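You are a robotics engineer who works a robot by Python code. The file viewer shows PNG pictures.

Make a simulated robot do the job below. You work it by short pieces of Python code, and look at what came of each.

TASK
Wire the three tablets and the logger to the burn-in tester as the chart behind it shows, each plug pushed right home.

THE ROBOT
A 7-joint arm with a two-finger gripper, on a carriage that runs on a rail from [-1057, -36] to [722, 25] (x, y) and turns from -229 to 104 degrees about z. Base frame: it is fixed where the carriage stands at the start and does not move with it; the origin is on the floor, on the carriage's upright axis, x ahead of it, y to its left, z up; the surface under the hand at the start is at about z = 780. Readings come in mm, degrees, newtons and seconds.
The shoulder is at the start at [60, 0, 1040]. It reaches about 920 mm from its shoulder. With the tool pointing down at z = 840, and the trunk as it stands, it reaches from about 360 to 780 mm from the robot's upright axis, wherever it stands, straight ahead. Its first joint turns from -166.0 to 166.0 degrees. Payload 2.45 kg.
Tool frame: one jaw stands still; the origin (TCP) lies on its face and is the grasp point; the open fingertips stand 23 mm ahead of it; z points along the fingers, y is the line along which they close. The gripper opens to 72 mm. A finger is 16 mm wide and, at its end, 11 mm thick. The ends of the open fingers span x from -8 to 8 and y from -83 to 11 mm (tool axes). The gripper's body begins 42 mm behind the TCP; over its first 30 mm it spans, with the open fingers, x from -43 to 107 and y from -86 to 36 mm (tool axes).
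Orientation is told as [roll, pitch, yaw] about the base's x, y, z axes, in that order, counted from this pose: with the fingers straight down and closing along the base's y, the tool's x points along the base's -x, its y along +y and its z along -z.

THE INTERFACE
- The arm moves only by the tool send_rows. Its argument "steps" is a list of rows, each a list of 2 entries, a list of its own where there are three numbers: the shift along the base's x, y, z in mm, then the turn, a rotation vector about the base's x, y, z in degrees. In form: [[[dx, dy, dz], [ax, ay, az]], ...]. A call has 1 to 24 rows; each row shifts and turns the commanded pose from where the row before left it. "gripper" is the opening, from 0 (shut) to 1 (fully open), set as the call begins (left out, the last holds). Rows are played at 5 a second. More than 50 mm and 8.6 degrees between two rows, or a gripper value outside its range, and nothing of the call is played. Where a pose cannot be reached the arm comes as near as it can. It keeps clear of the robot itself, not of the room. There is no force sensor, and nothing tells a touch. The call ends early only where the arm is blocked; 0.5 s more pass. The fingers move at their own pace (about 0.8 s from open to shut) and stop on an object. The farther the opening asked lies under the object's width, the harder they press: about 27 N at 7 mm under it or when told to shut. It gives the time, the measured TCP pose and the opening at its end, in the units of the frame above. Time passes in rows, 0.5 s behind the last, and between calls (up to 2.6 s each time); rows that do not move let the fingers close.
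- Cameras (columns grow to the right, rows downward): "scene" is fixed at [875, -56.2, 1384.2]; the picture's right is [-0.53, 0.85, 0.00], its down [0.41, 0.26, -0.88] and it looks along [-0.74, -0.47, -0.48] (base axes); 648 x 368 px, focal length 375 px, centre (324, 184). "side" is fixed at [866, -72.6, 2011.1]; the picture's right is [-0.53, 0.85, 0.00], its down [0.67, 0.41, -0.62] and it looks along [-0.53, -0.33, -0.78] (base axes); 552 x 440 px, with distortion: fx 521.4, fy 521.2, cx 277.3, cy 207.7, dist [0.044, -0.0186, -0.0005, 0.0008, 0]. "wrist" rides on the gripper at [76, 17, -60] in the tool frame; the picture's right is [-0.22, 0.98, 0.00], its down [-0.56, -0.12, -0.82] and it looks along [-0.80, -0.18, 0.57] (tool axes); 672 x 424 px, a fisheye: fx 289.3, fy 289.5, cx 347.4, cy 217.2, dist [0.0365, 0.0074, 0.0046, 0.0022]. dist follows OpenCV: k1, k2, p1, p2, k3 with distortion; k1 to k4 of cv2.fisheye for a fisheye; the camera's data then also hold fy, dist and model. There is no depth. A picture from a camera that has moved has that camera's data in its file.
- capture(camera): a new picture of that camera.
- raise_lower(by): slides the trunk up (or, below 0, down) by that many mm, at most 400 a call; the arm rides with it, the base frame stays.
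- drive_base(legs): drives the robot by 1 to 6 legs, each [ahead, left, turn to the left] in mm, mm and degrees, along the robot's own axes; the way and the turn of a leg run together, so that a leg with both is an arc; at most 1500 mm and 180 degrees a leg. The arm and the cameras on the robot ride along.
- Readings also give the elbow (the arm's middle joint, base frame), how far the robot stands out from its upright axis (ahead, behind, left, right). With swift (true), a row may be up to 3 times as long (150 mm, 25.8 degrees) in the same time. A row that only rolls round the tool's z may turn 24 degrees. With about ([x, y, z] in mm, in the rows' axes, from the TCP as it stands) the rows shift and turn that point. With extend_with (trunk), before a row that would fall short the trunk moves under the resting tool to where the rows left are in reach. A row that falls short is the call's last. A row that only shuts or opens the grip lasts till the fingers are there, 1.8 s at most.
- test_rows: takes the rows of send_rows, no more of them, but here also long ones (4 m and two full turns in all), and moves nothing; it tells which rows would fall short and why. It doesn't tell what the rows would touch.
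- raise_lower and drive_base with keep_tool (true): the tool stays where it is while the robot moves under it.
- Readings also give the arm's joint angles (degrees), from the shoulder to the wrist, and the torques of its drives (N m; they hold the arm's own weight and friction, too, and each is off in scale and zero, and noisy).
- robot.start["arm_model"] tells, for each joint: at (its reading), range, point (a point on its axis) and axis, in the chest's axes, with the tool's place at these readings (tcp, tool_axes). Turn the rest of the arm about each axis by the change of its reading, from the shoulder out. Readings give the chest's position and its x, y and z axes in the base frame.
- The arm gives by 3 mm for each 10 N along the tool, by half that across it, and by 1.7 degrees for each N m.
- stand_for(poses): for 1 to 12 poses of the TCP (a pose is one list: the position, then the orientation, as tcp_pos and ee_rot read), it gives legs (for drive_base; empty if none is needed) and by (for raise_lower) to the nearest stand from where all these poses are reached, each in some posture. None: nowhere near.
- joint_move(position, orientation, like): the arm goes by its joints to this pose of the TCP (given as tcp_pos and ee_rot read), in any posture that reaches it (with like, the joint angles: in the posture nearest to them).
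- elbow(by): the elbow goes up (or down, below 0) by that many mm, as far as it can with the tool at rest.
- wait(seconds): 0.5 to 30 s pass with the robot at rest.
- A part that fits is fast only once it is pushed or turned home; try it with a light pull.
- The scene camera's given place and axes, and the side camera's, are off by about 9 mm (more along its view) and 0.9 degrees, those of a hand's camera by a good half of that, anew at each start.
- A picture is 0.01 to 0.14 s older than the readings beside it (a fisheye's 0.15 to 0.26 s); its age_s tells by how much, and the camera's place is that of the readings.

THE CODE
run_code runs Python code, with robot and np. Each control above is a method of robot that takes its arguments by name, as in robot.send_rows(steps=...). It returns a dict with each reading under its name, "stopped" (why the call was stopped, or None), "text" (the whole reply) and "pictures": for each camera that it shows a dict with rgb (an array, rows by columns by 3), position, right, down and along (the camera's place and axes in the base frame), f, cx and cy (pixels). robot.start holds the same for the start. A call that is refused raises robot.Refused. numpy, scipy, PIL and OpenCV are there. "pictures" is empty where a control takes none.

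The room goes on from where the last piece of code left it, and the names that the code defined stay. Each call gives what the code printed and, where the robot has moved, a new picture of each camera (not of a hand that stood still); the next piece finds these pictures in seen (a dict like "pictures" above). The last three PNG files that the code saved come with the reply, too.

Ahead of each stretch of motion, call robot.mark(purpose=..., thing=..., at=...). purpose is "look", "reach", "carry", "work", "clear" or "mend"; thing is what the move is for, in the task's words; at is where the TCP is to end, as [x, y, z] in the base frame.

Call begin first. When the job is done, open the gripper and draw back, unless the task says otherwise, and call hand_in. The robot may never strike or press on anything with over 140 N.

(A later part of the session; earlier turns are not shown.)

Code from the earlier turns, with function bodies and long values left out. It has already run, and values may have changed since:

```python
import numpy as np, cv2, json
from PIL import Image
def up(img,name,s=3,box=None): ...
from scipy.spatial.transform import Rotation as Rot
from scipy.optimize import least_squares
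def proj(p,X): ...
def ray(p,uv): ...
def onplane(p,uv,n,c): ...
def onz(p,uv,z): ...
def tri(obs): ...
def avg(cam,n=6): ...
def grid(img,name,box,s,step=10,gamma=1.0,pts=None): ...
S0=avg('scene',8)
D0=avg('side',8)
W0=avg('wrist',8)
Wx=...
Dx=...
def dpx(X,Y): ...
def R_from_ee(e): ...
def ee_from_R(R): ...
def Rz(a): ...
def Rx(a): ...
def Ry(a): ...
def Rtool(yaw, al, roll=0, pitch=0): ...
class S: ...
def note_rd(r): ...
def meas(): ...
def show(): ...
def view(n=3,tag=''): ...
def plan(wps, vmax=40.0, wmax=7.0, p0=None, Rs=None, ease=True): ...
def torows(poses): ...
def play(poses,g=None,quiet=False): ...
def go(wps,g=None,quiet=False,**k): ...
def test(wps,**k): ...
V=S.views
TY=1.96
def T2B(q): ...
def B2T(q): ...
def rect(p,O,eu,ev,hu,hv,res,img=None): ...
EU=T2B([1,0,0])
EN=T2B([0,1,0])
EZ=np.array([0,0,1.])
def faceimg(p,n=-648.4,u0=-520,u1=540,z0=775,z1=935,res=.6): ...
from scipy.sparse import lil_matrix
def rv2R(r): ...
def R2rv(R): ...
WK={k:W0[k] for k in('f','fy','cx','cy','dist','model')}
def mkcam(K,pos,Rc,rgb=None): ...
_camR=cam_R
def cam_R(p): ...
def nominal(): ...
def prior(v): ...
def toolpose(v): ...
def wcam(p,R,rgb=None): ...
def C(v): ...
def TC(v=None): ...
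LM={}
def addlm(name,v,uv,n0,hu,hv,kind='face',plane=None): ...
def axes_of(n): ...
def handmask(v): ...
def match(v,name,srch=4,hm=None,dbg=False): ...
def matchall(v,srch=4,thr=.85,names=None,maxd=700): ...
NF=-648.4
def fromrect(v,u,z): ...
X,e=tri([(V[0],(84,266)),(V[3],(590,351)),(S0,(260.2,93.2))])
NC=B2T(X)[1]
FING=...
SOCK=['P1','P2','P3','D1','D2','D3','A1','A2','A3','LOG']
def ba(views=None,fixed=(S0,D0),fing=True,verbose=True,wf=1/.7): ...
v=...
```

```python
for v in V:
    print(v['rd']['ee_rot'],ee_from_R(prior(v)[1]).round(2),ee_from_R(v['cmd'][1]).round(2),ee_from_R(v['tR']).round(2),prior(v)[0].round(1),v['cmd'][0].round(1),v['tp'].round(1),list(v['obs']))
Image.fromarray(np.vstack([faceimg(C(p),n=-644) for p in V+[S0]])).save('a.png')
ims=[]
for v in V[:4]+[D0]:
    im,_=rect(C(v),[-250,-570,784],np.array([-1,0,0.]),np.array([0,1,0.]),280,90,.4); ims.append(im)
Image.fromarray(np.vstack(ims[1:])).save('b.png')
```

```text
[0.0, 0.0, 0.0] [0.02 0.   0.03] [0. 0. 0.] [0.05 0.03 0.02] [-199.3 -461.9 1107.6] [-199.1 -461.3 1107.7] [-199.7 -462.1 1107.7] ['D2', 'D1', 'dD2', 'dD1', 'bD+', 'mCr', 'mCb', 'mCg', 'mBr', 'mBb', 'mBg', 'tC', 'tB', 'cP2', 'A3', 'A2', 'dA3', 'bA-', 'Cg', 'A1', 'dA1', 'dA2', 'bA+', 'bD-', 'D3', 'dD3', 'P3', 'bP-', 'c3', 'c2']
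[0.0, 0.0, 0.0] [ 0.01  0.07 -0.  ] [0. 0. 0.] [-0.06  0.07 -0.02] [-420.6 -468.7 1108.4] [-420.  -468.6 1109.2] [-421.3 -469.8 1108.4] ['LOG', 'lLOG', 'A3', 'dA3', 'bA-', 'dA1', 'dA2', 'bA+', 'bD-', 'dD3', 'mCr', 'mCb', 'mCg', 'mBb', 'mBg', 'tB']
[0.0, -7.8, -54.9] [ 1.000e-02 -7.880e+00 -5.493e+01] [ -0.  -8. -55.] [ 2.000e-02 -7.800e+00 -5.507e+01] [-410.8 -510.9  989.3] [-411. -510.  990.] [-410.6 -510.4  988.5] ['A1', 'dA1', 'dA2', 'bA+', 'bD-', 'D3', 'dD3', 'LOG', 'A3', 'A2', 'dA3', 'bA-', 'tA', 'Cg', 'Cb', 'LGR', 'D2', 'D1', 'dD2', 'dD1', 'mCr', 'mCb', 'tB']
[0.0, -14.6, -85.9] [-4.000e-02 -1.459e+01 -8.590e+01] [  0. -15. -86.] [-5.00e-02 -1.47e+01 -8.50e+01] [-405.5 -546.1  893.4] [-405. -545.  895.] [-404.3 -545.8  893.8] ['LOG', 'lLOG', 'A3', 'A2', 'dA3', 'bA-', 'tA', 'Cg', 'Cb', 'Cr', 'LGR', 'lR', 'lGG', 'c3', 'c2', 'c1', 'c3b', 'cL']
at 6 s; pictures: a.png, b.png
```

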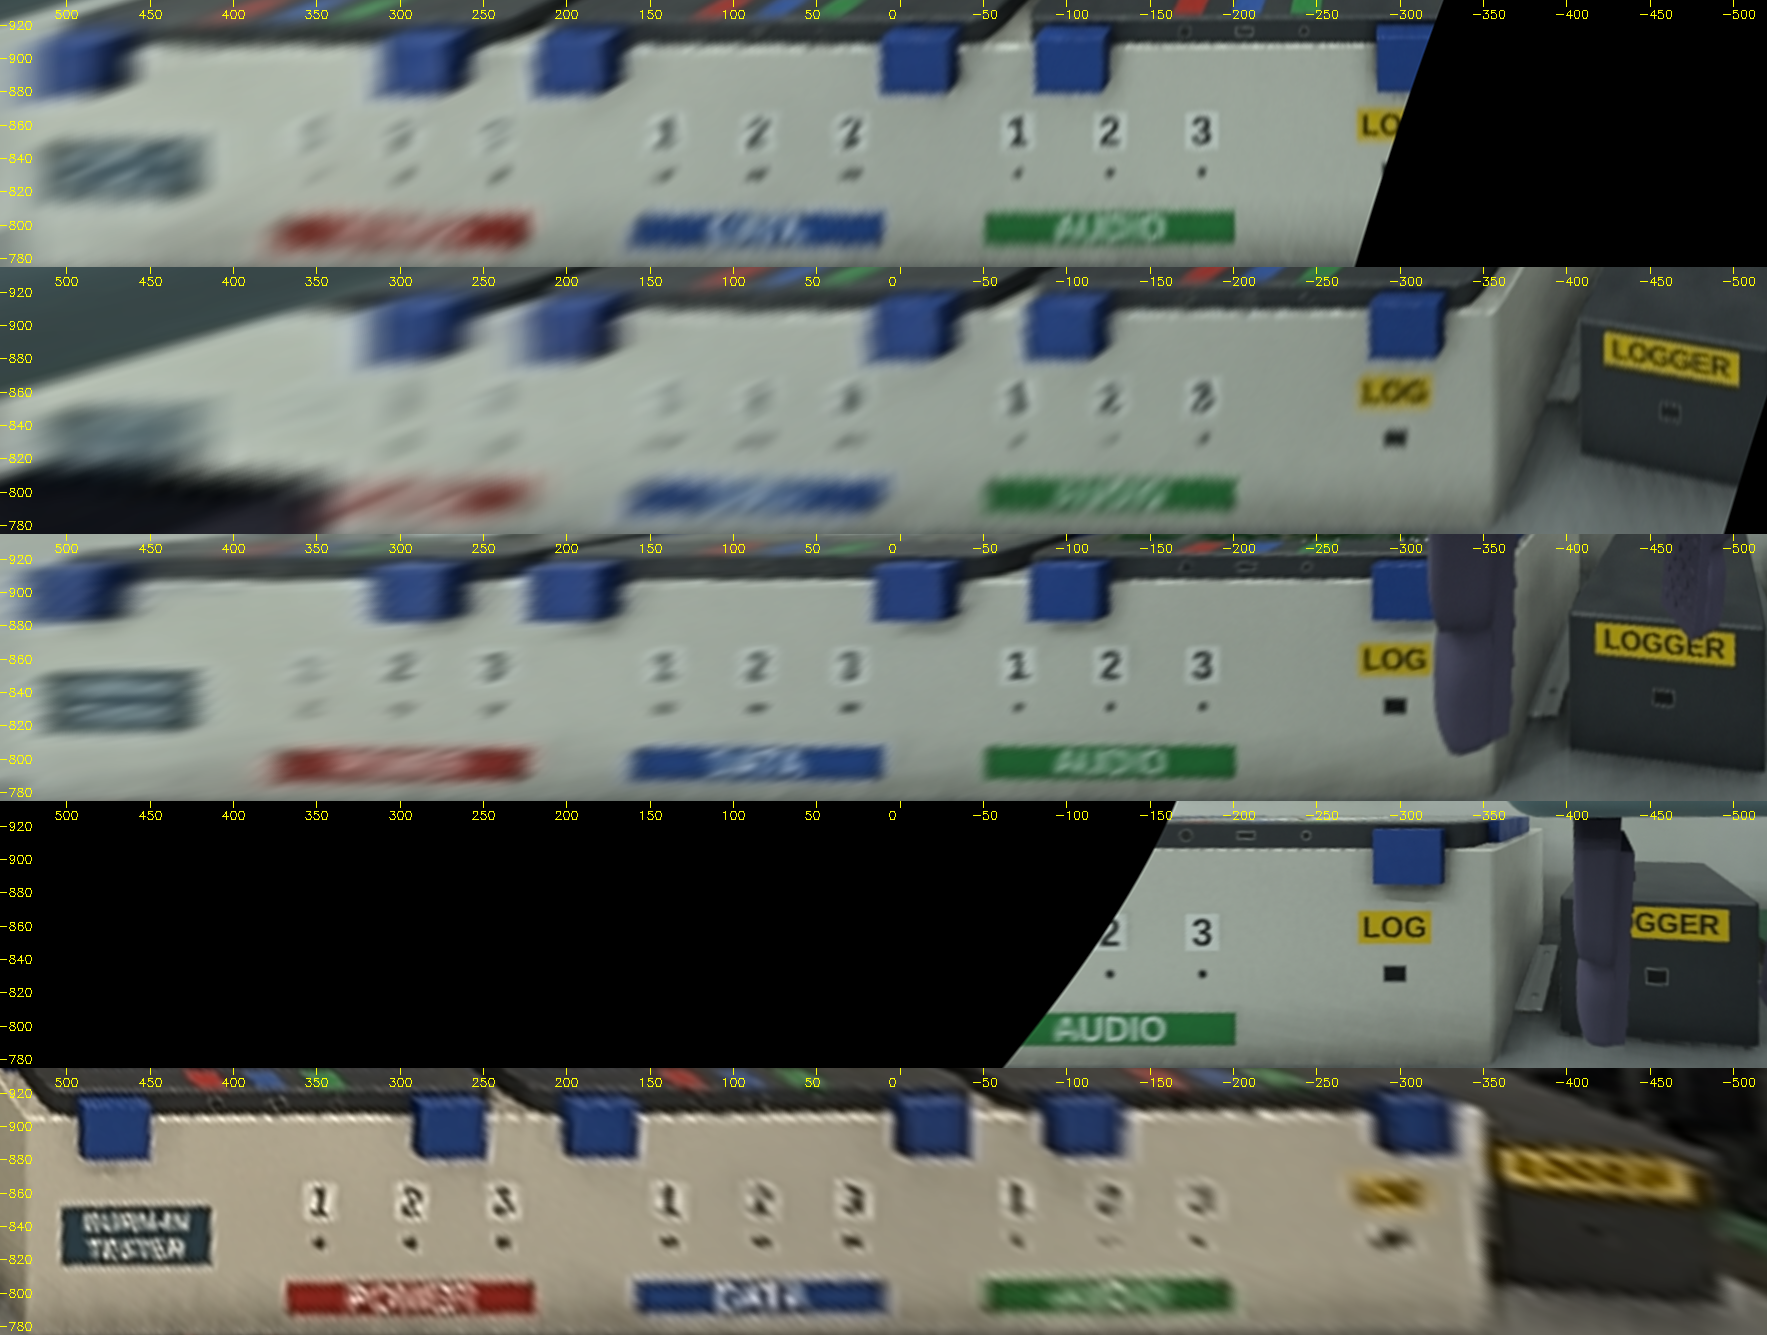

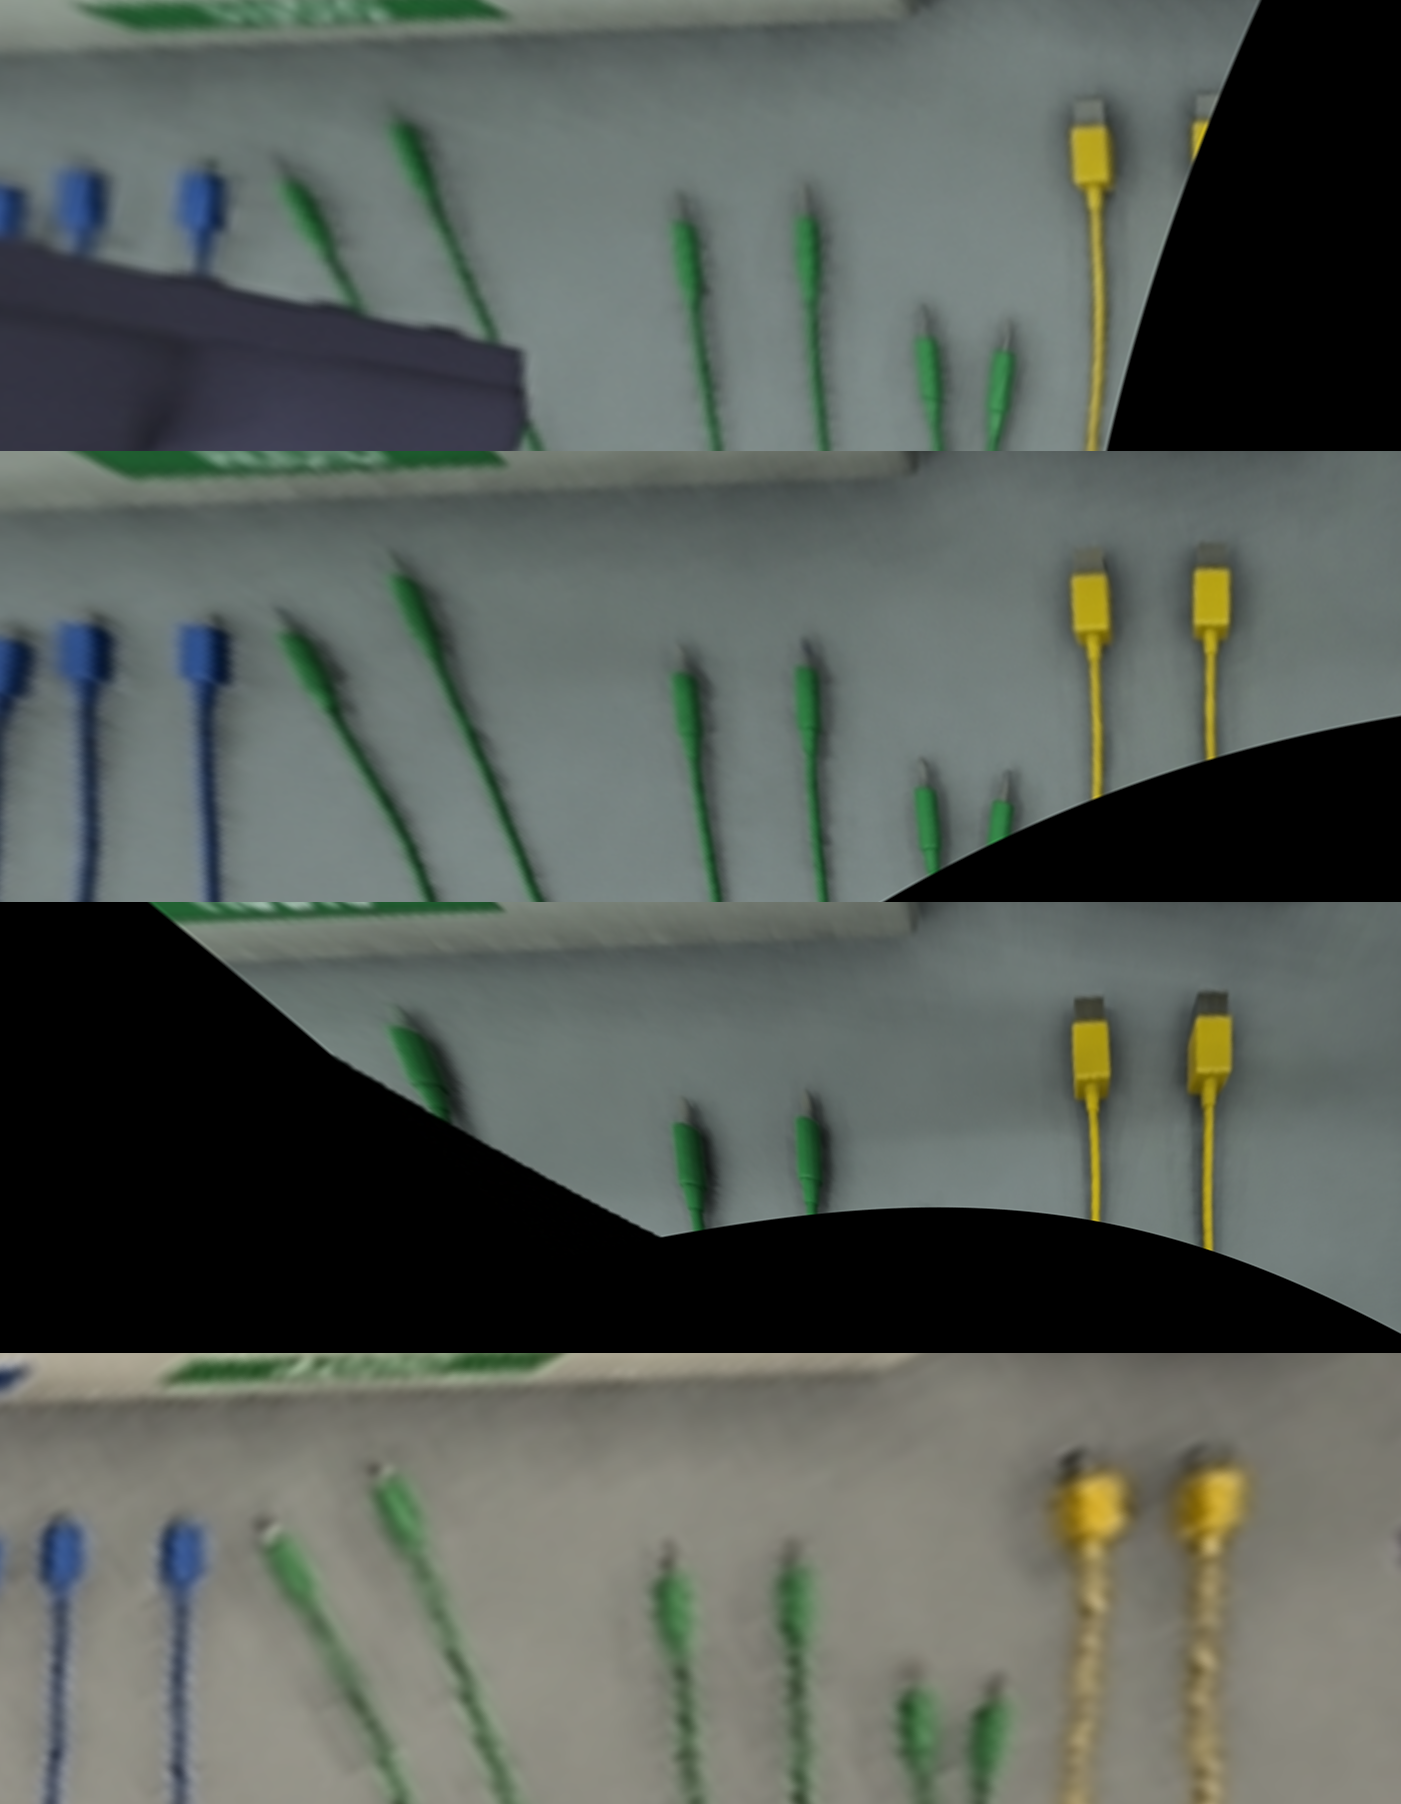

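```python
from scipy.ndimage import map_coordinates
DIM=dict(
 Y=dict(w=14.5,h=11.,L=24.,tw=11.7,th=8.,Lt=11.,rb=2.8,rb2=2.8,Lb=9.),
 B=dict(w=12.,h=6.5,L=22.,tw=8.3,th=2.5,Lt=6.5,rb=2.5,rb2=2.5,Lb=9.),
 G=dict(w=8.,L=24.,tw=3.5,Lt=14.,rb=3.,rb2=2.4,Lb=9.),
 R=dict(w=10.,L=24.,tw=5.5,Lt=10.,rb=3.2,rb2=2.6,Lb=9.))
COL=dict(Y=np.array([.5,.5,-1]),B=np.array([-.8,-.2,1]),G=np.array([-.6,1,-.4]),R=np.array([1,-.5,-.5]))
_a=np.arange(32)*2*np.pi/32
def box(w,h,y0,y1): return np.array([[a*w/2,y,b*h/2] for y in(y0,y1) for a in(-1,1) for b in(-1,1)])
def cyl(r0,r1,y0,y1): return np.vstack([np.c_[r*np.cos(_a),np.full(32,y),r*np.sin(_a)] for r,y in((r0,y0),(r1,y1))])
def parts(t,d):
    bt=cyl(d['rb'],d['rb2'],d['L'],d['L']+d['Lb'])
    if t in'YB': return [box(d['w'],d['h'],0,d['L']),box(d['tw'],d['th'],-d['Lt'],0),bt]
    return [cyl(d['w']/2,d['w']/2,0,d['L']),cyl(d['tw']/2,d['tw']/2,-d['Lt'],0),bt]
def PR(q): return Rz(q[3])@Rx(q[4])@Ry(q[5])
def pw(P,q): return P@PR(q).T+q[:3]
def inh(h,uv): return np.array([cv2.pointPolygonTest(h,(float(a),float(b)),True) for a,b in uv])
def samples(c,t,d,q,mask=None,tip=True,step=1.2):
    Ps=parts(t,d); U=[proj(c,pw(P,q)).astype(np.float32) for P in Ps]; Hs=[cv2.convexHull(u) for u in U]; out=[]
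    cab=cv2.convexHull(proj(c,pw(cyl(2.2,4.5,d['L']+d['Lb'],d['L']+d['Lb']+14),q)).astype(np.float32))
    for k,(P,u) in enumerate(zip(Ps,U)):
        if k==1 and not tip: continue
        ix=cv2.convexHull(u,returnPoints=False).ravel(); cen=u.mean(0); acc=0
        for i,j in zip(ix,np.roll(ix,-1)):
            l=np.linalg.norm(u[j]-u[i])
            if l<1e-6: continue
            e=(u[j]-u[i])/l; n=np.array([e[1],-e[0]]); n*=np.sign(n@(u[i]-cen))
            s=acc
            while s<l:
                isbox=len(P)==8
                if not(isbox and(s<1.3 or s>l-1.3)): out.append((k,i,j,s/l,n))
                s+=step
            acc=s-l
    if not out: return [],np.zeros((0,2))
    uv=proj(c,pw(np.array([Ps[k][i]*(1-s)+Ps[k][j]*s for k,i,j,s,n in out]),q)); K=np.array([o[0] for o in out])
    ok=inh(cab,uv)<-1
    ok&=~((K==0)&(inh(Hs[2],uv)>-1)); ok&=~((K!=0)&(inh(Hs[0],uv)>-1.2))
    ok&=(uv[:,0]>4)&(uv[:,0]<c['rgb'].shape[1]-5)&(uv[:,1]>4)&(uv[:,1]<c['rgb'].shape[0]-5)
    if mask is not None: ok[ok]&=mask[uv[ok,1].round().astype(int),uv[ok,0].round().astype(int)]==0
    return [o for o,a in zip(out,ok) if a],uv[ok]
def edges(c,t,sm,uv,rng):
    I=c['rgb'].astype(np.float32); s=np.arange(-rng,rng+.01,.25); res=[]
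    if not sm: return np.zeros(0),np.zeros(0)
    N=np.array([o[4] for o in sm]); P=uv[:,None,:]+s[None,:,None]*N[:,None,:]
    x0,y0=np.maximum(P.reshape(-1,2).min(0).astype(int)-6,0); x1,y1=P.reshape(-1,2).max(0).astype(int)+7
    sub=cv2.GaussianBlur(I[y0:y1,x0:x1],(0,0),.5)
    pr=np.stack([map_coordinates(sub[...,k],[P[...,1]-y0,P[...,0]-x0],order=3,mode='nearest') for k in range(3)],-1)
    g=np.gradient(pr,axis=1)*4; gc=-(g@COL[t]); gl=np.linalg.norm(g,axis=2)/1.7
    K=np.array([o[0] for o in sm]); G=np.where((K==1)[:,None],gl,np.where(gc>0,np.sqrt(gc**2+.5*gl**2)*np.minimum(gc/3,1),0))
    off=np.zeros(len(sm));w=np.zeros(len(sm))
    for a in range(len(sm)):
        i=np.argmax(G[a]*np.exp(-.5*(s/(1.2*rng))**2))
        while 0<i<len(s)-1 and max(G[a,i-1],G[a,i+1])>G[a,i]: i+=1 if G[a,i+1]>G[a,i-1] else -1
        if 0<i<len(s)-1 and G[a,i]>4:
            l,m,r=G[a,i-1:i+2]; off[a]=s[i]+.25*.5*(l-r)/(l-2*m+r-1e-9); w[a]=min(G[a,i]/14,1)
    return off,w
def fitplugs(t,items,qs,free,dims=(),pri=None,rngs=(3,2,1.5,1.5),tip=True,verbose=True):
    # items: (camera,mask,plug index); qs: poses; free: pose entries to fit; pri(qs,d): extra residuals
    d=dict(DIM[t]); qs=[np.array(q,float) for q in qs]; free=list(free); nf=len(free); d0=dict(d)
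    def un(x):
        Q=[q.copy() for q in qs]
        for i,q in enumerate(Q): q[free]=x[i*nf:(i+1)*nf]
        D=dict(d); D.update(zip(dims,x[len(Q)*nf:])); return Q,D
    for rng in rngs:
        data=[]
        for c,m,i in items:
            sm,uv=samples(c,t,d,qs[i],m,tip); off,w=edges(c,t,sm,uv,rng)
            if len(sm): N=np.array([o[4] for o in sm]); data.append((c,i,np.array([o[:3] for o in sm]),np.array([o[3] for o in sm]),N,uv+off[:,None]*N,w))
        x0=np.r_[np.concatenate([q[free] for q in qs]),[d[k] for k in dims]]
        def f(x,full=False):
            Q,D=un(x); Ps=parts(t,D); o=np.cumsum([0]+[len(p) for p in Ps]); A=np.vstack(Ps); r=[]
            for c,i,kij,s,N,tg,w in data:
                P=A[o[kij[:,0]]+kij[:,1]]*(1-s[:,None])+A[o[kij[:,0]]+kij[:,2]]*s[:,None]
                r.append(((proj(c,pw(P,Q[i]))-tg)*N).sum(1)*w/.3)
            if full: return r
            r.append((x-x0)/10); r.append(np.array([(D[k]-d0[k])/3 for k in dims]))
            if pri: r.append(np.atleast_1d(pri(Q,D)))
            return np.concatenate(r)
        nd=sum(len(a[3]) for a in data)
        def loss(z):
            rho=np.array([z,np.ones_like(z),np.zeros_like(z)]); a=z[:nd]/2
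            rho[0,:nd]=2*np.log1p(a); rho[1,:nd]=1/(1+a); rho[2,:nd]=-.5/(1+a)**2; return rho
        sol=least_squares(f,x0,loss=loss,diff_step=None,max_nfev=40); qs,d=un(sol.x)
    rr=f(sol.x,True); S.fitdata=data
    if verbose: print('fit',[(len(r),round(float(np.median(abs(r))*.3),2)) for r in rr],[q.round(2).tolist() for q in qs],{k:round(float(d[k]),2) for k in dims})
    return qs,d
def overlay(c,t,q,d=None,s=8,pad=14,gamma=.7,extra=None,box_=None):
    d=d or DIM[t]; Ps=parts(t,d); U=[proj(c,pw(P,q)) for P in Ps]; A=np.vstack(U)
    x0,y0=np.maximum(A.min(0).astype(int)-pad,0); x1,y1=np.minimum(A.max(0).astype(int)+pad,[c['rgb'].shape[1],c['rgb'].shape[0]])
    if box_: x0,y0,x1,y1=box_
    im=grid(c['rgb'],None,(x0,y0,x1,y1),s,gamma=gamma); raw=im.copy()
    for u,col in zip(U,[(255,0,255),(0,255,255),(255,255,255)]):
        h=cv2.convexHull(((u-[x0,y0]+.5)*s*16-8).astype(np.int32)); cv2.polylines(im,[h],True,col,1,cv2.LINE_AA,4)
    for e in (extra or []):
        cv2.polylines(im,[((proj(c,e)-[x0,y0]+.5)*s*16-8).astype(np.int32)],True,(255,160,0),1,cv2.LINE_AA,4)
    return im,raw
def tile(ims,name,W=1700):
    rows=[];cur=[];w=0
    for im in ims:
        if cur and w+im.shape[1]>W: rows.append(cur);cur=[];w=0
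        cur.append(im); w+=im.shape[1]+4
    rows.append(cur); out=[]
    for r in rows:
        H=max(i.shape[0] for i in r); out.append(np.hstack([np.pad(i,((0,H-i.shape[0]+4),(0,4),(0,0))) for i in r]))
    Wm=max(o.shape[1] for o in out); Image.fromarray(np.vstack([np.pad(o,((0,0),(0,Wm-o.shape[1]),(0,0))) for o in out])).save(name)
c3=C(V[3]); print(onz(c3,[(350.5,100),(345,78),(284,112),(275.5,92)],791).round(1))
a=onz(c3,[(350.5,100),(284,112)],791)
qs=[[a[0,0],a[0,1],785.5,3,0,0],[a[1,0],a[1,1],785.5,-1,0,0]]
items=[(C(V[j]),handmask(V[j]),i) for j,i in((1,0),(2,0),(3,0),(2,1),(3,1))]
qs,d=fitplugs('Y',items,qs,[0,1,2,3],dims=list(DIM['Y']),pri=lambda Q,D:[(Q[0][2]-Q[1][2])/.1],rngs=(3,3,2,1.5,1.5))
tile([overlay(c,'Y',qs[i],d)[0] for c,m,i in items],'a.png')
```

```text
[[-405.4 -604.9  791. ]
 [-406.6 -584.1  791. ]
 [-453.  -607.   791. ]
 [-452.5 -586.4  791. ]]
fit [(45, 0.31), (59, 0.12), (89, 0.12), (65, 0.1), (90, 0.1)] [[-405.67, -607.82, 782.4, 2.89, 0.0, 0.0], [-454.11, -610.2, 782.29, -0.36, 0.0, 0.0]] {'w': 13.3, 'h': 11.19, 'L': 20.54, 'tw': 11.58, 'th': 7.64, 'Lt': 11.69, 'rb': 2.68, 'rb2': 2.38, 'Lb': 8.89}
at 6 s; pictures: a.png
```

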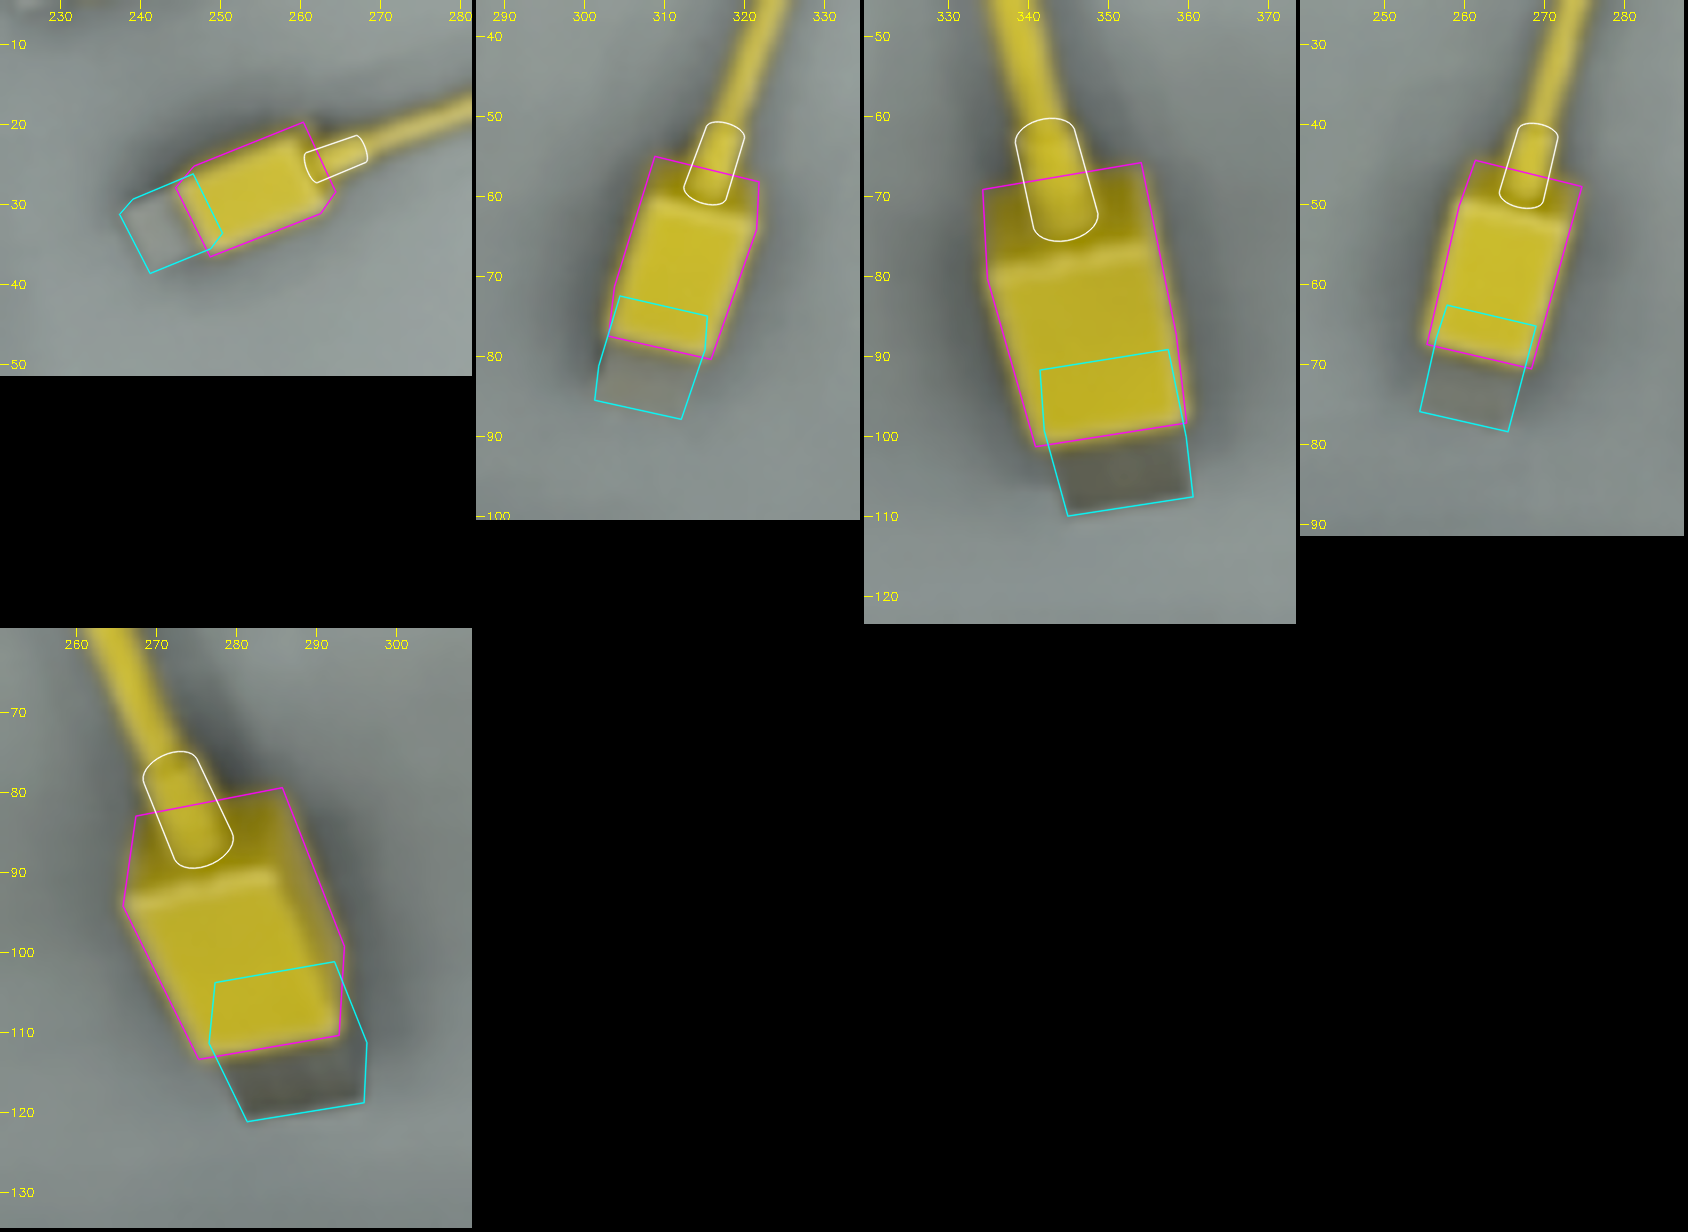

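```python
DIM['Y'].update(d); PL={'y1':qs[0],'y2':qs[1]}; S.ztab=777.
def grasp_pose(t,q,al,gap=4.,clr=1.5,side=1.0,d=None):
    d=d or DIM[t]; h=d.get('h',d['w']); a=np.radians(al)
    ez=np.array([0,-np.sin(a),-np.cos(a)]); ex=np.array([0,np.cos(a),-np.sin(a)])
    y=gap-(-8*ex+23*ez)[1]; z=-h/2+clr-(8*ex+23*ez)[2]
    return np.array(q[:3])+Rz(q[3])@np.array([d['w']/2+side,y,z]),Rtool(q[3],al)
gp,gR=grasp_pose('Y',PL['y2'],33); print(gp)
robot.mark(purpose='reach',thing='yellow lead plug for the logger',at=gp.round().tolist())
go([(gp+[0,6,24],gR)],g=26/72)
v=view(4,'y2 pre'); print(matchall(v,8,.85))
ba()
```

```text
[-446.30911425 -587.0167918   801.84219573]
t 8.0 tcp [-445.5 -581.5  826.3] dev [ 0.81 -0.48  0.46] [-0.1   0.   -0.14] w 26.1 stop None q [131.9, 56.8, 17.0, 94.4, 60.9, 5.6, -98.0] tq [-0.24, -22.77, 1.23, -5.5, 0.03, -0.18, -0.14]
{'LOG': ([-3.2, 6.4], 1.0), 'c2': ([-1.5, 3.1], 1.0), 'cP2': ([-1.4, 3.1], 0.99)}
0 start 30 d [-0.57 -0.18  0.13  0.01  0.04 -0.03] rms 0.04 max 0.13
1 after drive 16 d [-0.44 -1.05  0.1  -0.09 -0.01 -0.02] rms 0.09 max 0.27
2 y way1 23 d [-0.01  0.23 -0.26  0.    0.   -0.16] rms 0.06 max 0.17
3 y way2 18 d [ 0.41  0.02  1.45 -0.22 -0.01  0.87] rms 0.04 max 0.11
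4 y2 pre 3 d [ 1.93  0.58 -1.73  0.13  0.03  0.01] rms 0.04 max 0.07
5 None 23 d [-1.12 15.27  5.89  0.58 -0.12  0.54] rms 0.09 max 0.33
6 None 26 d [-9.12  2.38 -8.08 -0.   -0.02 -0.03] rms 0.09 max 0.22
X [ 75.1   14.08 -58.48] [-0.33  0.08 -0.31] sd [0.29 0.26 0.35 0.07 0.07 0.13]
{'fy': (2.18, 0.15), 'fn': (-643.0, 1.19), 'tabn': (-644.36, 1.16), 'ly': (9.39, 3.16), 'ln': (-596.55, 29.76), 'cn': (-892.74, 1.55), 'zs': (832.83, 0.65), 'zt': (915.79, 0.52), 'ztop': (924.15, 0.55), 'zb': (-30.56, 0.27), 'hx': (7.28, 0.14)}
fing [[-0.9, 0.5], [-1.8, 0.1], [-2.5, 0.2], [1.4, -0.3], [1.2, 0.3], [1.4, 0.1], [0.9, -0.3], [-0.2, -0.0], [0.7, -0.1]]
at 8 s; pictures: scene, wrist, side
```

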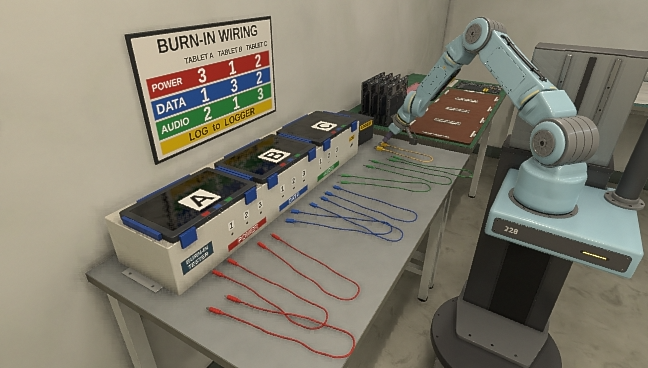

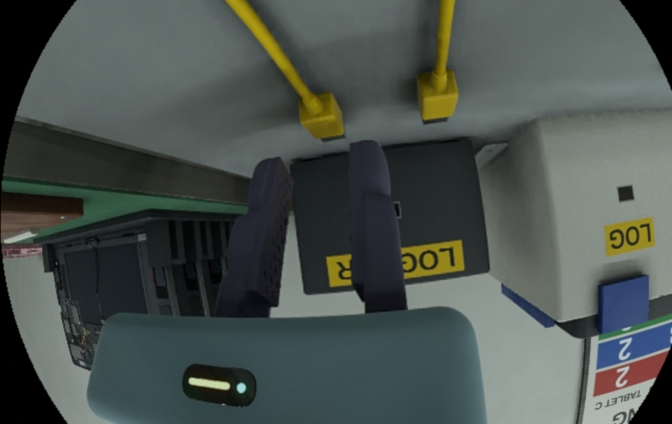

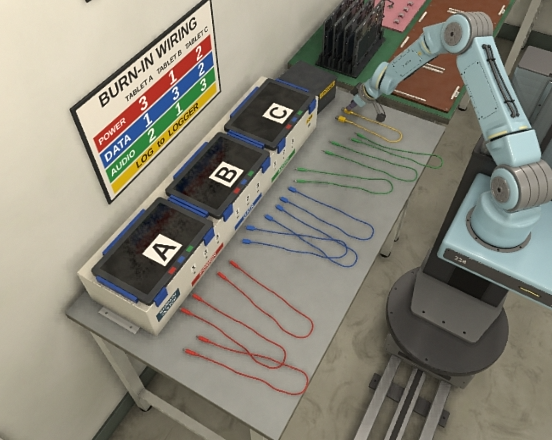

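```python
import inspect,re
from scipy.ndimage import spline_filter
from scipy.optimize._numdiff import approx_derivative,group_columns
def match(v,name,srch=4,hm=None,frac=.7):
    L=LM[name]; c=C(v); cr=C(L['ref']); n=L['nrm']; eu,ev=axes_of(n)
    dv=c['position']-L['X']
    if dv@n/np.linalg.norm(dv)<.18 or (-dv)@cam_R(c)[2]<0: return None
    Xr=onplane(cr,L['uv'],n,L['X']@n)[0]
    cs=proj(c,[L['X']+a*L['hu']*eu+b*L['hv']*ev for a in(-1,0,1) for b in(-1,0,1)])
    H,W=v['rgb'].shape[:2]; x0,y0=np.floor(cs.min(0)).astype(int)-1; x1,y1=np.ceil(cs.max(0)).astype(int)+2
    a0=(x1-x0)*(y1-y0); b=srch+2; x0=max(x0,b);y0=max(y0,b);x1=min(x1,W-b);y1=min(y1,H-b)
    if x1<=x0 or y1<=y0 or (x1-x0)*(y1-y0)<frac*a0: return None
    if hm is not None and hm[y0:y1,x0:x1].mean()>.6: return None
    ss=3 if a0<1500 else 2; xs=x0-.5+(np.arange((x1-x0)*ss)+.5)/ss; ys=y0-.5+(np.arange((y1-y0)*ss)+.5)/ss
    A,B=np.meshgrid(xs,ys); X=onplane(c,np.c_[A.ravel(),B.ravel()],n,L['X']@n)-L['X']
    m=((abs(X@eu)<=L['hu'])&(abs(X@ev)<=L['hv'])).reshape(A.shape).astype(np.float32)
    uv=proj(cr,X+Xr).astype(np.float32); ux,uy=uv[:,0].reshape(A.shape),uv[:,1].reshape(A.shape)
    T=cv2.remap(cr['rgb'].astype(np.float32),ux,uy,cv2.INTER_CUBIC)
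    rm=getmask(L['ref']); 
    if rm is not None: m*=1-cv2.remap(rm.astype(np.float32),ux,uy,cv2.INTER_NEAREST,borderValue=1)
    T=cv2.resize(cv2.GaussianBlur(T,(0,0),ss/3),(x1-x0,y1-y0),interpolation=cv2.INTER_AREA); m=cv2.resize(m,(x1-x0,y1-y0),interpolation=cv2.INTER_AREA)>.7
    n0=m.sum()
    if hm is not None: m&=hm[y0:y1,x0:x1]==0
    if m.sum()<25 or m.sum()<frac*n0: return None
    I=v['rgb'].astype(np.float32); t=T[m]; t=t-t.mean(0); tn=np.linalg.norm(t)
    if t.std()<3: return None
    best=(-2,0,0)
    for dy in range(-srch,srch+1):
        for dx in range(-srch,srch+1):
            a=I[y0+dy:y1+dy,x0+dx:x1+dx][m]; a=a-a.mean(0); s=(a*t).sum()/(tn*np.linalg.norm(a)+1e-6)
            if s>best[0]: best=(s,dx,dy)
    if best[0]<.6: return None
    d=np.array(best[1:],float); yy,xx=np.nonzero(m); xx=xx+x0; yy=yy+y0
    X0,Y0=x0-b,y0-b; sub=I[Y0:y1+b,X0:x1+b]; sf=[spline_filter(sub[...,k],3,mode='nearest') for k in range(3)]
    def samp(d):
        a=np.stack([map_coordinates(sf[k],[yy+d[1]-Y0,xx+d[0]-X0],order=3,prefilter=False,mode='nearest') for k in range(3)],1); a=a-a.mean(0); return (a/(np.linalg.norm(a)+1e-6)).ravel()
    tt=(t/tn).ravel()
    for it in range(8):
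        a=samp(d); J=np.c_[(samp(d+[.1,0])-samp(d-[.1,0]))/.2,(samp(d+[0,.1])-samp(d-[0,.1]))/.2]
        s=np.clip(np.linalg.lstsq(J,tt-a,rcond=None)[0],-.7,.7); d+=s
        if abs(s).max()<.005: break
    ev_=np.linalg.eigvalsh(J.T@J)
    if abs(d).max()>srch+.5 or ev_[0]<.02*ev_[1]: return None
    return proj(c,L['X'])[0]+d,samp(d)@tt,d
def getmask(v):
    if v.get('fixed'): return None
    if 'hm' not in v:
        m=handmask(v); yy,xx=np.mgrid[:424,:672]; rr=np.hypot(xx-347,yy-217)
        m[(rr>338)&(rr<343)&(yy<300)]=0; v['hm']=m
    return v['hm']
def matchall(v,srch=4,thr=.88,names=None,maxd=700):
    hm=getmask(v); v.setdefault('obs',{}); out={}
    for k,L in LM.items():
        if names is not None and k not in names: continue
        if L['ref'] is v: v['obs'][k]=L['uv']; continue
        v['obs'].pop(k,None)
        if L.get('until',1e9)<v.get('rd',{}).get('time_s',0): continue
        if not v.get('fixed') and np.linalg.norm(C(v)['position']-L['X'])>maxd: continue
        r=match(v,k,srch,hm)
        if r is not None and r[1]>thr: v['obs'][k]=r[0]; out[k]=(r[2].round(1).tolist(),round(float(r[1]),2))
    return out
S.G.update(py=.4,zf=23.,df=0.,dcx=0.,dcy=0.,dk=0.); S.SIG=dict(p=.7,r=.25,df=1e-3,dc=1e-3,dk=1e-5); WK0=dict(WK)
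def Kof(G):
    K=dict(WK0); K['f']=WK0['f']+G['df']; K['fy']=WK0['fy']+G['df']; K['cx']=WK0['cx']+G['dcx']; K['cy']=WK0['cy']+G['dcy']; K['dist']=WK0['dist']+[G['dk']/100,0,0,0]; return K
def fingP(G): return [[a*G['hx'],G['py'] if w==0 else -w-G['py'],G['zf'] if b>0 else G['zb']] for (a,w,b),_ in FING]
def ba(views=None,fixed=(S0,D0),fing=True,verbose=True,wf=1/.5,last=8):
    views=[v for v in (S.views if views is None else views) if len(v.get('obs',{}))>=2]; allv=views+list(fixed)
    names=list(LM); gk=list(S.G); ni={k:i for i,k in enumerate(names)}; pri=[prior(v) for v in views]; SG=S.SIG
    x0=[np.r_[S.Xp-S.X0p,R2rv(S.XR.T@S.X0R)],np.array([S.G[k] for k in gk])]
    for v,(p,R) in zip(views,pri): tp,tR=toolpose(v); x0.append(np.r_[tp-p,R2rv(tR@R.T)])
    for f in fixed: x0.append(np.r_[f['cp']-f['position'],R2rv(f['cR'].T@_camR(f))])
    x0.append(np.array([LM[k]['X'] for k in names]).ravel()); x0=np.concatenate(x0)
    og=6; ov=6+len(gk); ol=ov+6*len(allv); Xi=x0[ol:].reshape(-1,3).copy(); g0=x0[og:ov].copy()
    idx=[np.array([ni[k] for k in v['obs'] if k in ni]) for v in allv]; uv=[np.array([v['obs'][k] for k in v['obs'] if k in ni]) for v in allv]
    def res(x,pat=None):
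        out=[]
        def add(r,cols,rob=0):
            r=np.atleast_1d(r).ravel(); out.append(r)
            if pat is not None: pat.append((len(r),cols,rob))
        Xp=S.X0p+x[:3]; XR=S.X0R@rv2R(x[3:6]).T; G=dict(zip(gk,x[og:ov])); X=x[ol:].reshape(-1,3); K=Kof(G)
        gc=lambda *ks:[og+gk.index(k) for k in ks]; kc=gc('df','dcx','dcy','dk')
        add(np.r_[x[:3]/4,x[3:6]/.5],list(range(6))); add((x[og:ov]-g0)/100,list(range(og,ov)))
        add([(G['hx']-7.7)/.3,(G['py']-.3)/.3,(G['zf']-22.8)/.2],gc('hx','py','zf')); add([G['df']/SG['df'],G['dcx']/SG['dc'],G['dcy']/SG['dc'],G['dk']/SG['dk']],kc)
        for j,v in enumerate(allv):
            d=x[ov+6*j:ov+6*j+6]; cols=list(range(ov+6*j,ov+6*j+6))
            if v.get('fixed'):
                c=mkcam({k:v[k] for k in('f','fy','cx','cy','dist','model') if k in v},v['position']+d[:3],_camR(v)@rv2R(d[3:]).T); add(np.r_[d[:3]/9,d[3:]/.9],cols); sg=.3
            else:
                p=pri[j][0]+d[:3]; R=rv2R(d[3:])@pri[j][1]; c=mkcam(K,p+R@Xp,XR@R.T); add(np.r_[d[:3]/SG['p'],d[3:]/SG['r']]*v.get('pw',1),cols); sg=.15; cols=cols+list(range(6))+kc
            e=(proj(c,X[idx[j]])-uv[j])/sg
            if pat is None: out.append(e.ravel())
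            else:
                for i,ee in zip(idx[j],e): add(ee,cols+[ol+3*i+a for a in range(3)],1)
        fn=np.array([-np.sin(np.radians(G['fy'])),np.cos(np.radians(G['fy'])),0]); ln=np.array([-np.sin(np.radians(G['ly'])),np.cos(np.radians(G['ly'])),0])
        for i,k in enumerate(names):
            kd=LM[k]['kind']; cols=[ol+3*i+a for a in range(3)]; add((X[i]-Xi[i])/100,cols)
            if kd=='face': add((X[i]@fn-G['fn'])/.3,cols+gc('fy','fn'),1)
            if kd=='tab': add((X[i]@fn-G['tabn'])/.5,cols+gc('fy','tabn'),1); add((X[i,2]-G['zt'])/.2,cols+gc('zt'),1)
            if kd=='chart': add((X[i]@fn-G['cn'])/1.,cols+gc('fy','cn'),1)
            if kd=='top': add((X[i,2]-G['ztop'])/.3,cols+gc('ztop'),1)
            if kd=='logger': add((X[i]@ln-G['ln'])/.3,cols+gc('ly','ln'),1)
            if k in SOCK: add((X[i,2]-G['zs'])/.3,cols+gc('zs'),1)
        if fing: add((proj(mkcam(K,Xp,XR),fingP(G))-np.array([u for _,u in FING]))*wf,list(range(6))+gc('hx','zb','py','zf')+kc,1)
        return np.concatenate(out)
    pat=[]; r=res(x0,pat); Sp=lil_matrix((len(r),len(x0)),dtype=int); i=0; rob=np.zeros(len(r))
    for n,cols,rb in pat: Sp[i:i+n,cols]=1; rob[i:i+n]=rb; i+=n
    grp=group_columns(Sp); x=x0.copy()
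    for it in range(12):
        r=res(x); J=approx_derivative(res,x,method='2-point',abs_step=1e-4,sparsity=(Sp,grp),f0=r)
        w=1/np.sqrt(1+rob*(r/2)**2) if it<3 else 1/(1+rob*(r/2.5)**2)
        Jw=J.multiply(w[:,None]).tocsr(); H=(J.T@Jw).toarray(); dx=-np.linalg.solve(H+1e-9*np.eye(len(x)),Jw.T@r); x+=dx
        if it>3 and abs(dx).max()<.02: break
    sd=np.sqrt(np.diag(np.linalg.inv(H)))
    S.Xp=S.X0p+x[:3]; S.XR=S.X0R@rv2R(x[3:6]).T; S.G=dict(zip(gk,map(float,x[og:ov]))); WK.update(Kof(S.G))
    for j,v in enumerate(allv):
        d=x[ov+6*j:ov+6*j+6]
        if v.get('fixed'): v['cp']=v['position']+d[:3]; v['cR']=_camR(v)@rv2R(d[3:]).T
        else: v['tp']=pri[j][0]+d[:3]; v['tR']=rv2R(d[3:])@pri[j][1]
        e=proj(C(v),x[ol:].reshape(-1,3)[idx[j]])-uv[j]
        if verbose and not v.get('fixed') and j>=len(views)-last: print(j,v.get('tag'),len(e),'d',d.round(2),'rms',np.sqrt((e**2).mean()).round(2),'max',abs(e).max().round(2))
    for i,k in enumerate(names):
        LM[k]['X']=x[ol+3*i:ol+3*i+3].copy()
        if LM[k]['kind']=='logger': LM[k]['nrm']=Rz(S.G['ly'])@[0,1,0]
        elif LM[k]['kind'] in('face','tab','chart'): LM[k]['nrm']=Rz(S.G['fy'])@[0,1,0]
    if verbose:
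        print('cost',round(float((w*r*r).sum()),1),'X',S.Xp.round(2),x[3:6].round(2),'sd',sd[:6].round(2)); print({k:(round(v,2),round(float(s),2)) for (k,v),s in zip(S.G.items(),sd[og:ov])})
        if verbose>1: print('fing',(proj(TC(),fingP(S.G))-np.array([u for _,u in FING])).round(1).tolist())
ln=Rz(S.G['ly'])@[0,1,0]; LN=float(LM['LGR']['X']@ln)
addlm('lLO',V[4],(440,256),LN,13,12,'logger',ln); addlm('lRe',V[4],(335,270),LN,8,12,'logger',ln)
LM['lR']['X']=onplane(C(V[3]),LM['lR']['uv'],ln,LN)[0]; LM['lGG']['X']=onplane(C(V[3]),LM['lGG']['uv'],ln,LN)[0]
for it in range(2):
    for v in V[:5]+[S0,D0]:
        o=matchall(v,5)
        if it==1 and v is V[4]: print(o)
    ba(verbose=it*2)
S.SIG.update(df=5,dc=5,dk=2); ba(verbose=2)
```

```text
{'LOG': ([-0.0, -0.0], 1.0), 'lLOG': ([0.0, 0.0], 0.99), 'lR': ([-0.8, 1.7], 0.99), 'c2': ([0.0, -0.0], 1.0), 'cP2': ([0.0, -0.0], 0.99)}
0 start 29 d [-0.28 -0.28  0.23 -0.03  0.03 -0.19] rms 0.04 max 0.08
1 after drive 18 d [ 0.1  -0.57 -0.34 -0.09 -0.03 -0.14] rms 0.06 max 0.12
2 y way1 28 d [-0.09  0.34 -0.3  -0.01  0.03 -0.34] rms 0.05 max 0.14
3 y way2 19 d [-0.5   0.36  1.78 -0.23  0.04  0.62] rms 0.03 max 0.11
4 y2 pre 7 d [ 0.8   0.09 -1.38  0.27 -0.08 -0.09] rms 0.02 max 0.06
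cost 69.1 X [ 76.04  14.86 -59.9 ] [-0.34  0.04 -0.15] sd [0.39 0.3  0.51 0.1  0.12 0.15]
{'fy': (1.83, 0.16), 'fn': (-644.04, 1.42), 'tabn': (-645.09, 1.44), 'ly': (-4.94, 0.38), 'ln': (-709.65, 2.69), 'cn': (-894.23, 1.7), 'zs': (834.47, 0.7), 'zt': (917.38, 0.6), 'ztop': (925.71, 0.63), 'zb': (-31.65, 0.36), 'hx': (7.39, 0.11), 'py': (0.89, 0.13), 'zf': (22.77, 0.2), 'df': (-0.0, 0.0), 'dcx': (0.0, 0.0), 'dcy': (-0.0, 0.0), 'dk': (0.0, 0.0)}
fing [[0.3, -0.2], [0.0, -0.1], [-0.8, -0.0], [0.0, -0.1], [-0.0, 0.5], [-0.0, 0.2], [0.6, -0.2], [-0.4, 0.0], [0.5, 0.1]]
0 start 29 d [-0.43 -0.14  0.33  0.02  0.02 -0.17] rms 0.03 max 0.08
1 after drive 18 d [ 0.1  -0.44 -0.3  -0.04 -0.01 -0.12] rms 0.06 max 0.13
2 y way1 28 d [ 0.08  0.22 -0.46 -0.04  0.07 -0.35] rms 0.05 max 0.14
3 y way2 19 d [-0.45  0.18  1.78 -0.22  0.1   0.59] rms 0.03 max 0.08
4 y2 pre 7 d [ 0.72  0.13 -1.36  0.31 -0.02 -0.13] rms 0.02 max 0.04
cost 67.0 X [ 75.59  14.9  -59.51] [-0.43  0.1  -0.23] sd [0.53 0.32 0.61 0.13 0.21 0.18]
{'fy': (1.77, 0.18), 'fn': (-644.54, 1.49), 'tabn': (-645.65, 1.5), 'ly': (-4.97, 0.38), 'ln': (-710.16, 2.72), 'cn': (-894.8, 1.76), 'zs': (834.28, 0.72), 'zt': (917.22, 0.61), 'ztop': (925.61, 0.64), 'zb': (-31.5, 0.38), 'hx': (7.39, 0.11), 'py': (0.87, 0.14), 'zf': (22.78, 0.2), 'df': (-0.73, 0.64), 'dcx': (1.06, 0.9), 'dcy': (-0.46, 1.14), 'dk': (0.07, 0.12)}
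fing [[0.4, -0.2], [-0.0, -0.1], [-0.8, 0.0], [0.0, -0.1], [0.0, 0.5], [-0.1, 0.2], [0.6, -0.1], [-0.4, 0.1], [0.4, 0.0]]
at 8 s; pictures: none, as the robot has not moved
```

```python
S.SIG.update(df=1e-3,dc=1e-3,dk=1e-5); ba(verbose=0)
items=[(C(V[j]),getmask(V[j]),i) for j,i in((2,0),(3,0),(4,0),(2,1),(3,1),(4,1))]
qs=[PL['y1']+[0,0,3,0,0,0],PL['y2']+[0,0,3,0,0,0]]
qs,d=fitplugs('Y',items,qs,[0,1,2,3],dims=list(DIM['Y']),pri=lambda Q,D:[(Q[0][2]-Q[1][2])/.1],rngs=(5,4,3,2,1.5,1.5))
tile([overlay(c,'Y',qs[i],d)[0] for c,m,i in items],'a.png')
print('table',qs[0][2]-d['h']/2)
print(onplane(C(V[4]),[(545,117),(600,113.5)],Rz(S.G['fy'])@[0,1,0],S.G['fn']).round(1), onplane(C(V[4]),[(300,159.5),(468,139.5)],Rz(S.G['ly'])@[0,1,0],S.G['ln']).round(1))
grid(V[4]['rgb'],'b.png',(230,70,480,300),6,gamma=.55)
```

```text
fit [(61, 0.18), (90, 0.1), (127, 0.24), (65, 0.12), (88, 0.11), (130, 0.15)] [[-407.28, -606.31, 785.57, 2.3, 0.0, 0.0], [-455.54, -608.15, 785.6, -0.93, 0.0, 0.0]] {'w': 13.36, 'h': 11.01, 'L': 20.93, 'tw': 11.54, 'th': 7.31, 'Lt': 11.62, 'rb': 2.74, 'rb2': 2.35, 'Lb': 8.87}
table 780.0652424709864
[[-327.6 -654.8  780.1]
 [-283.7 -653.4  780.4]] [[-491.4 -669.8  781.7]
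 [-375.6 -679.8  783.1]]
at 8 s; pictures: a.png, b.png
```

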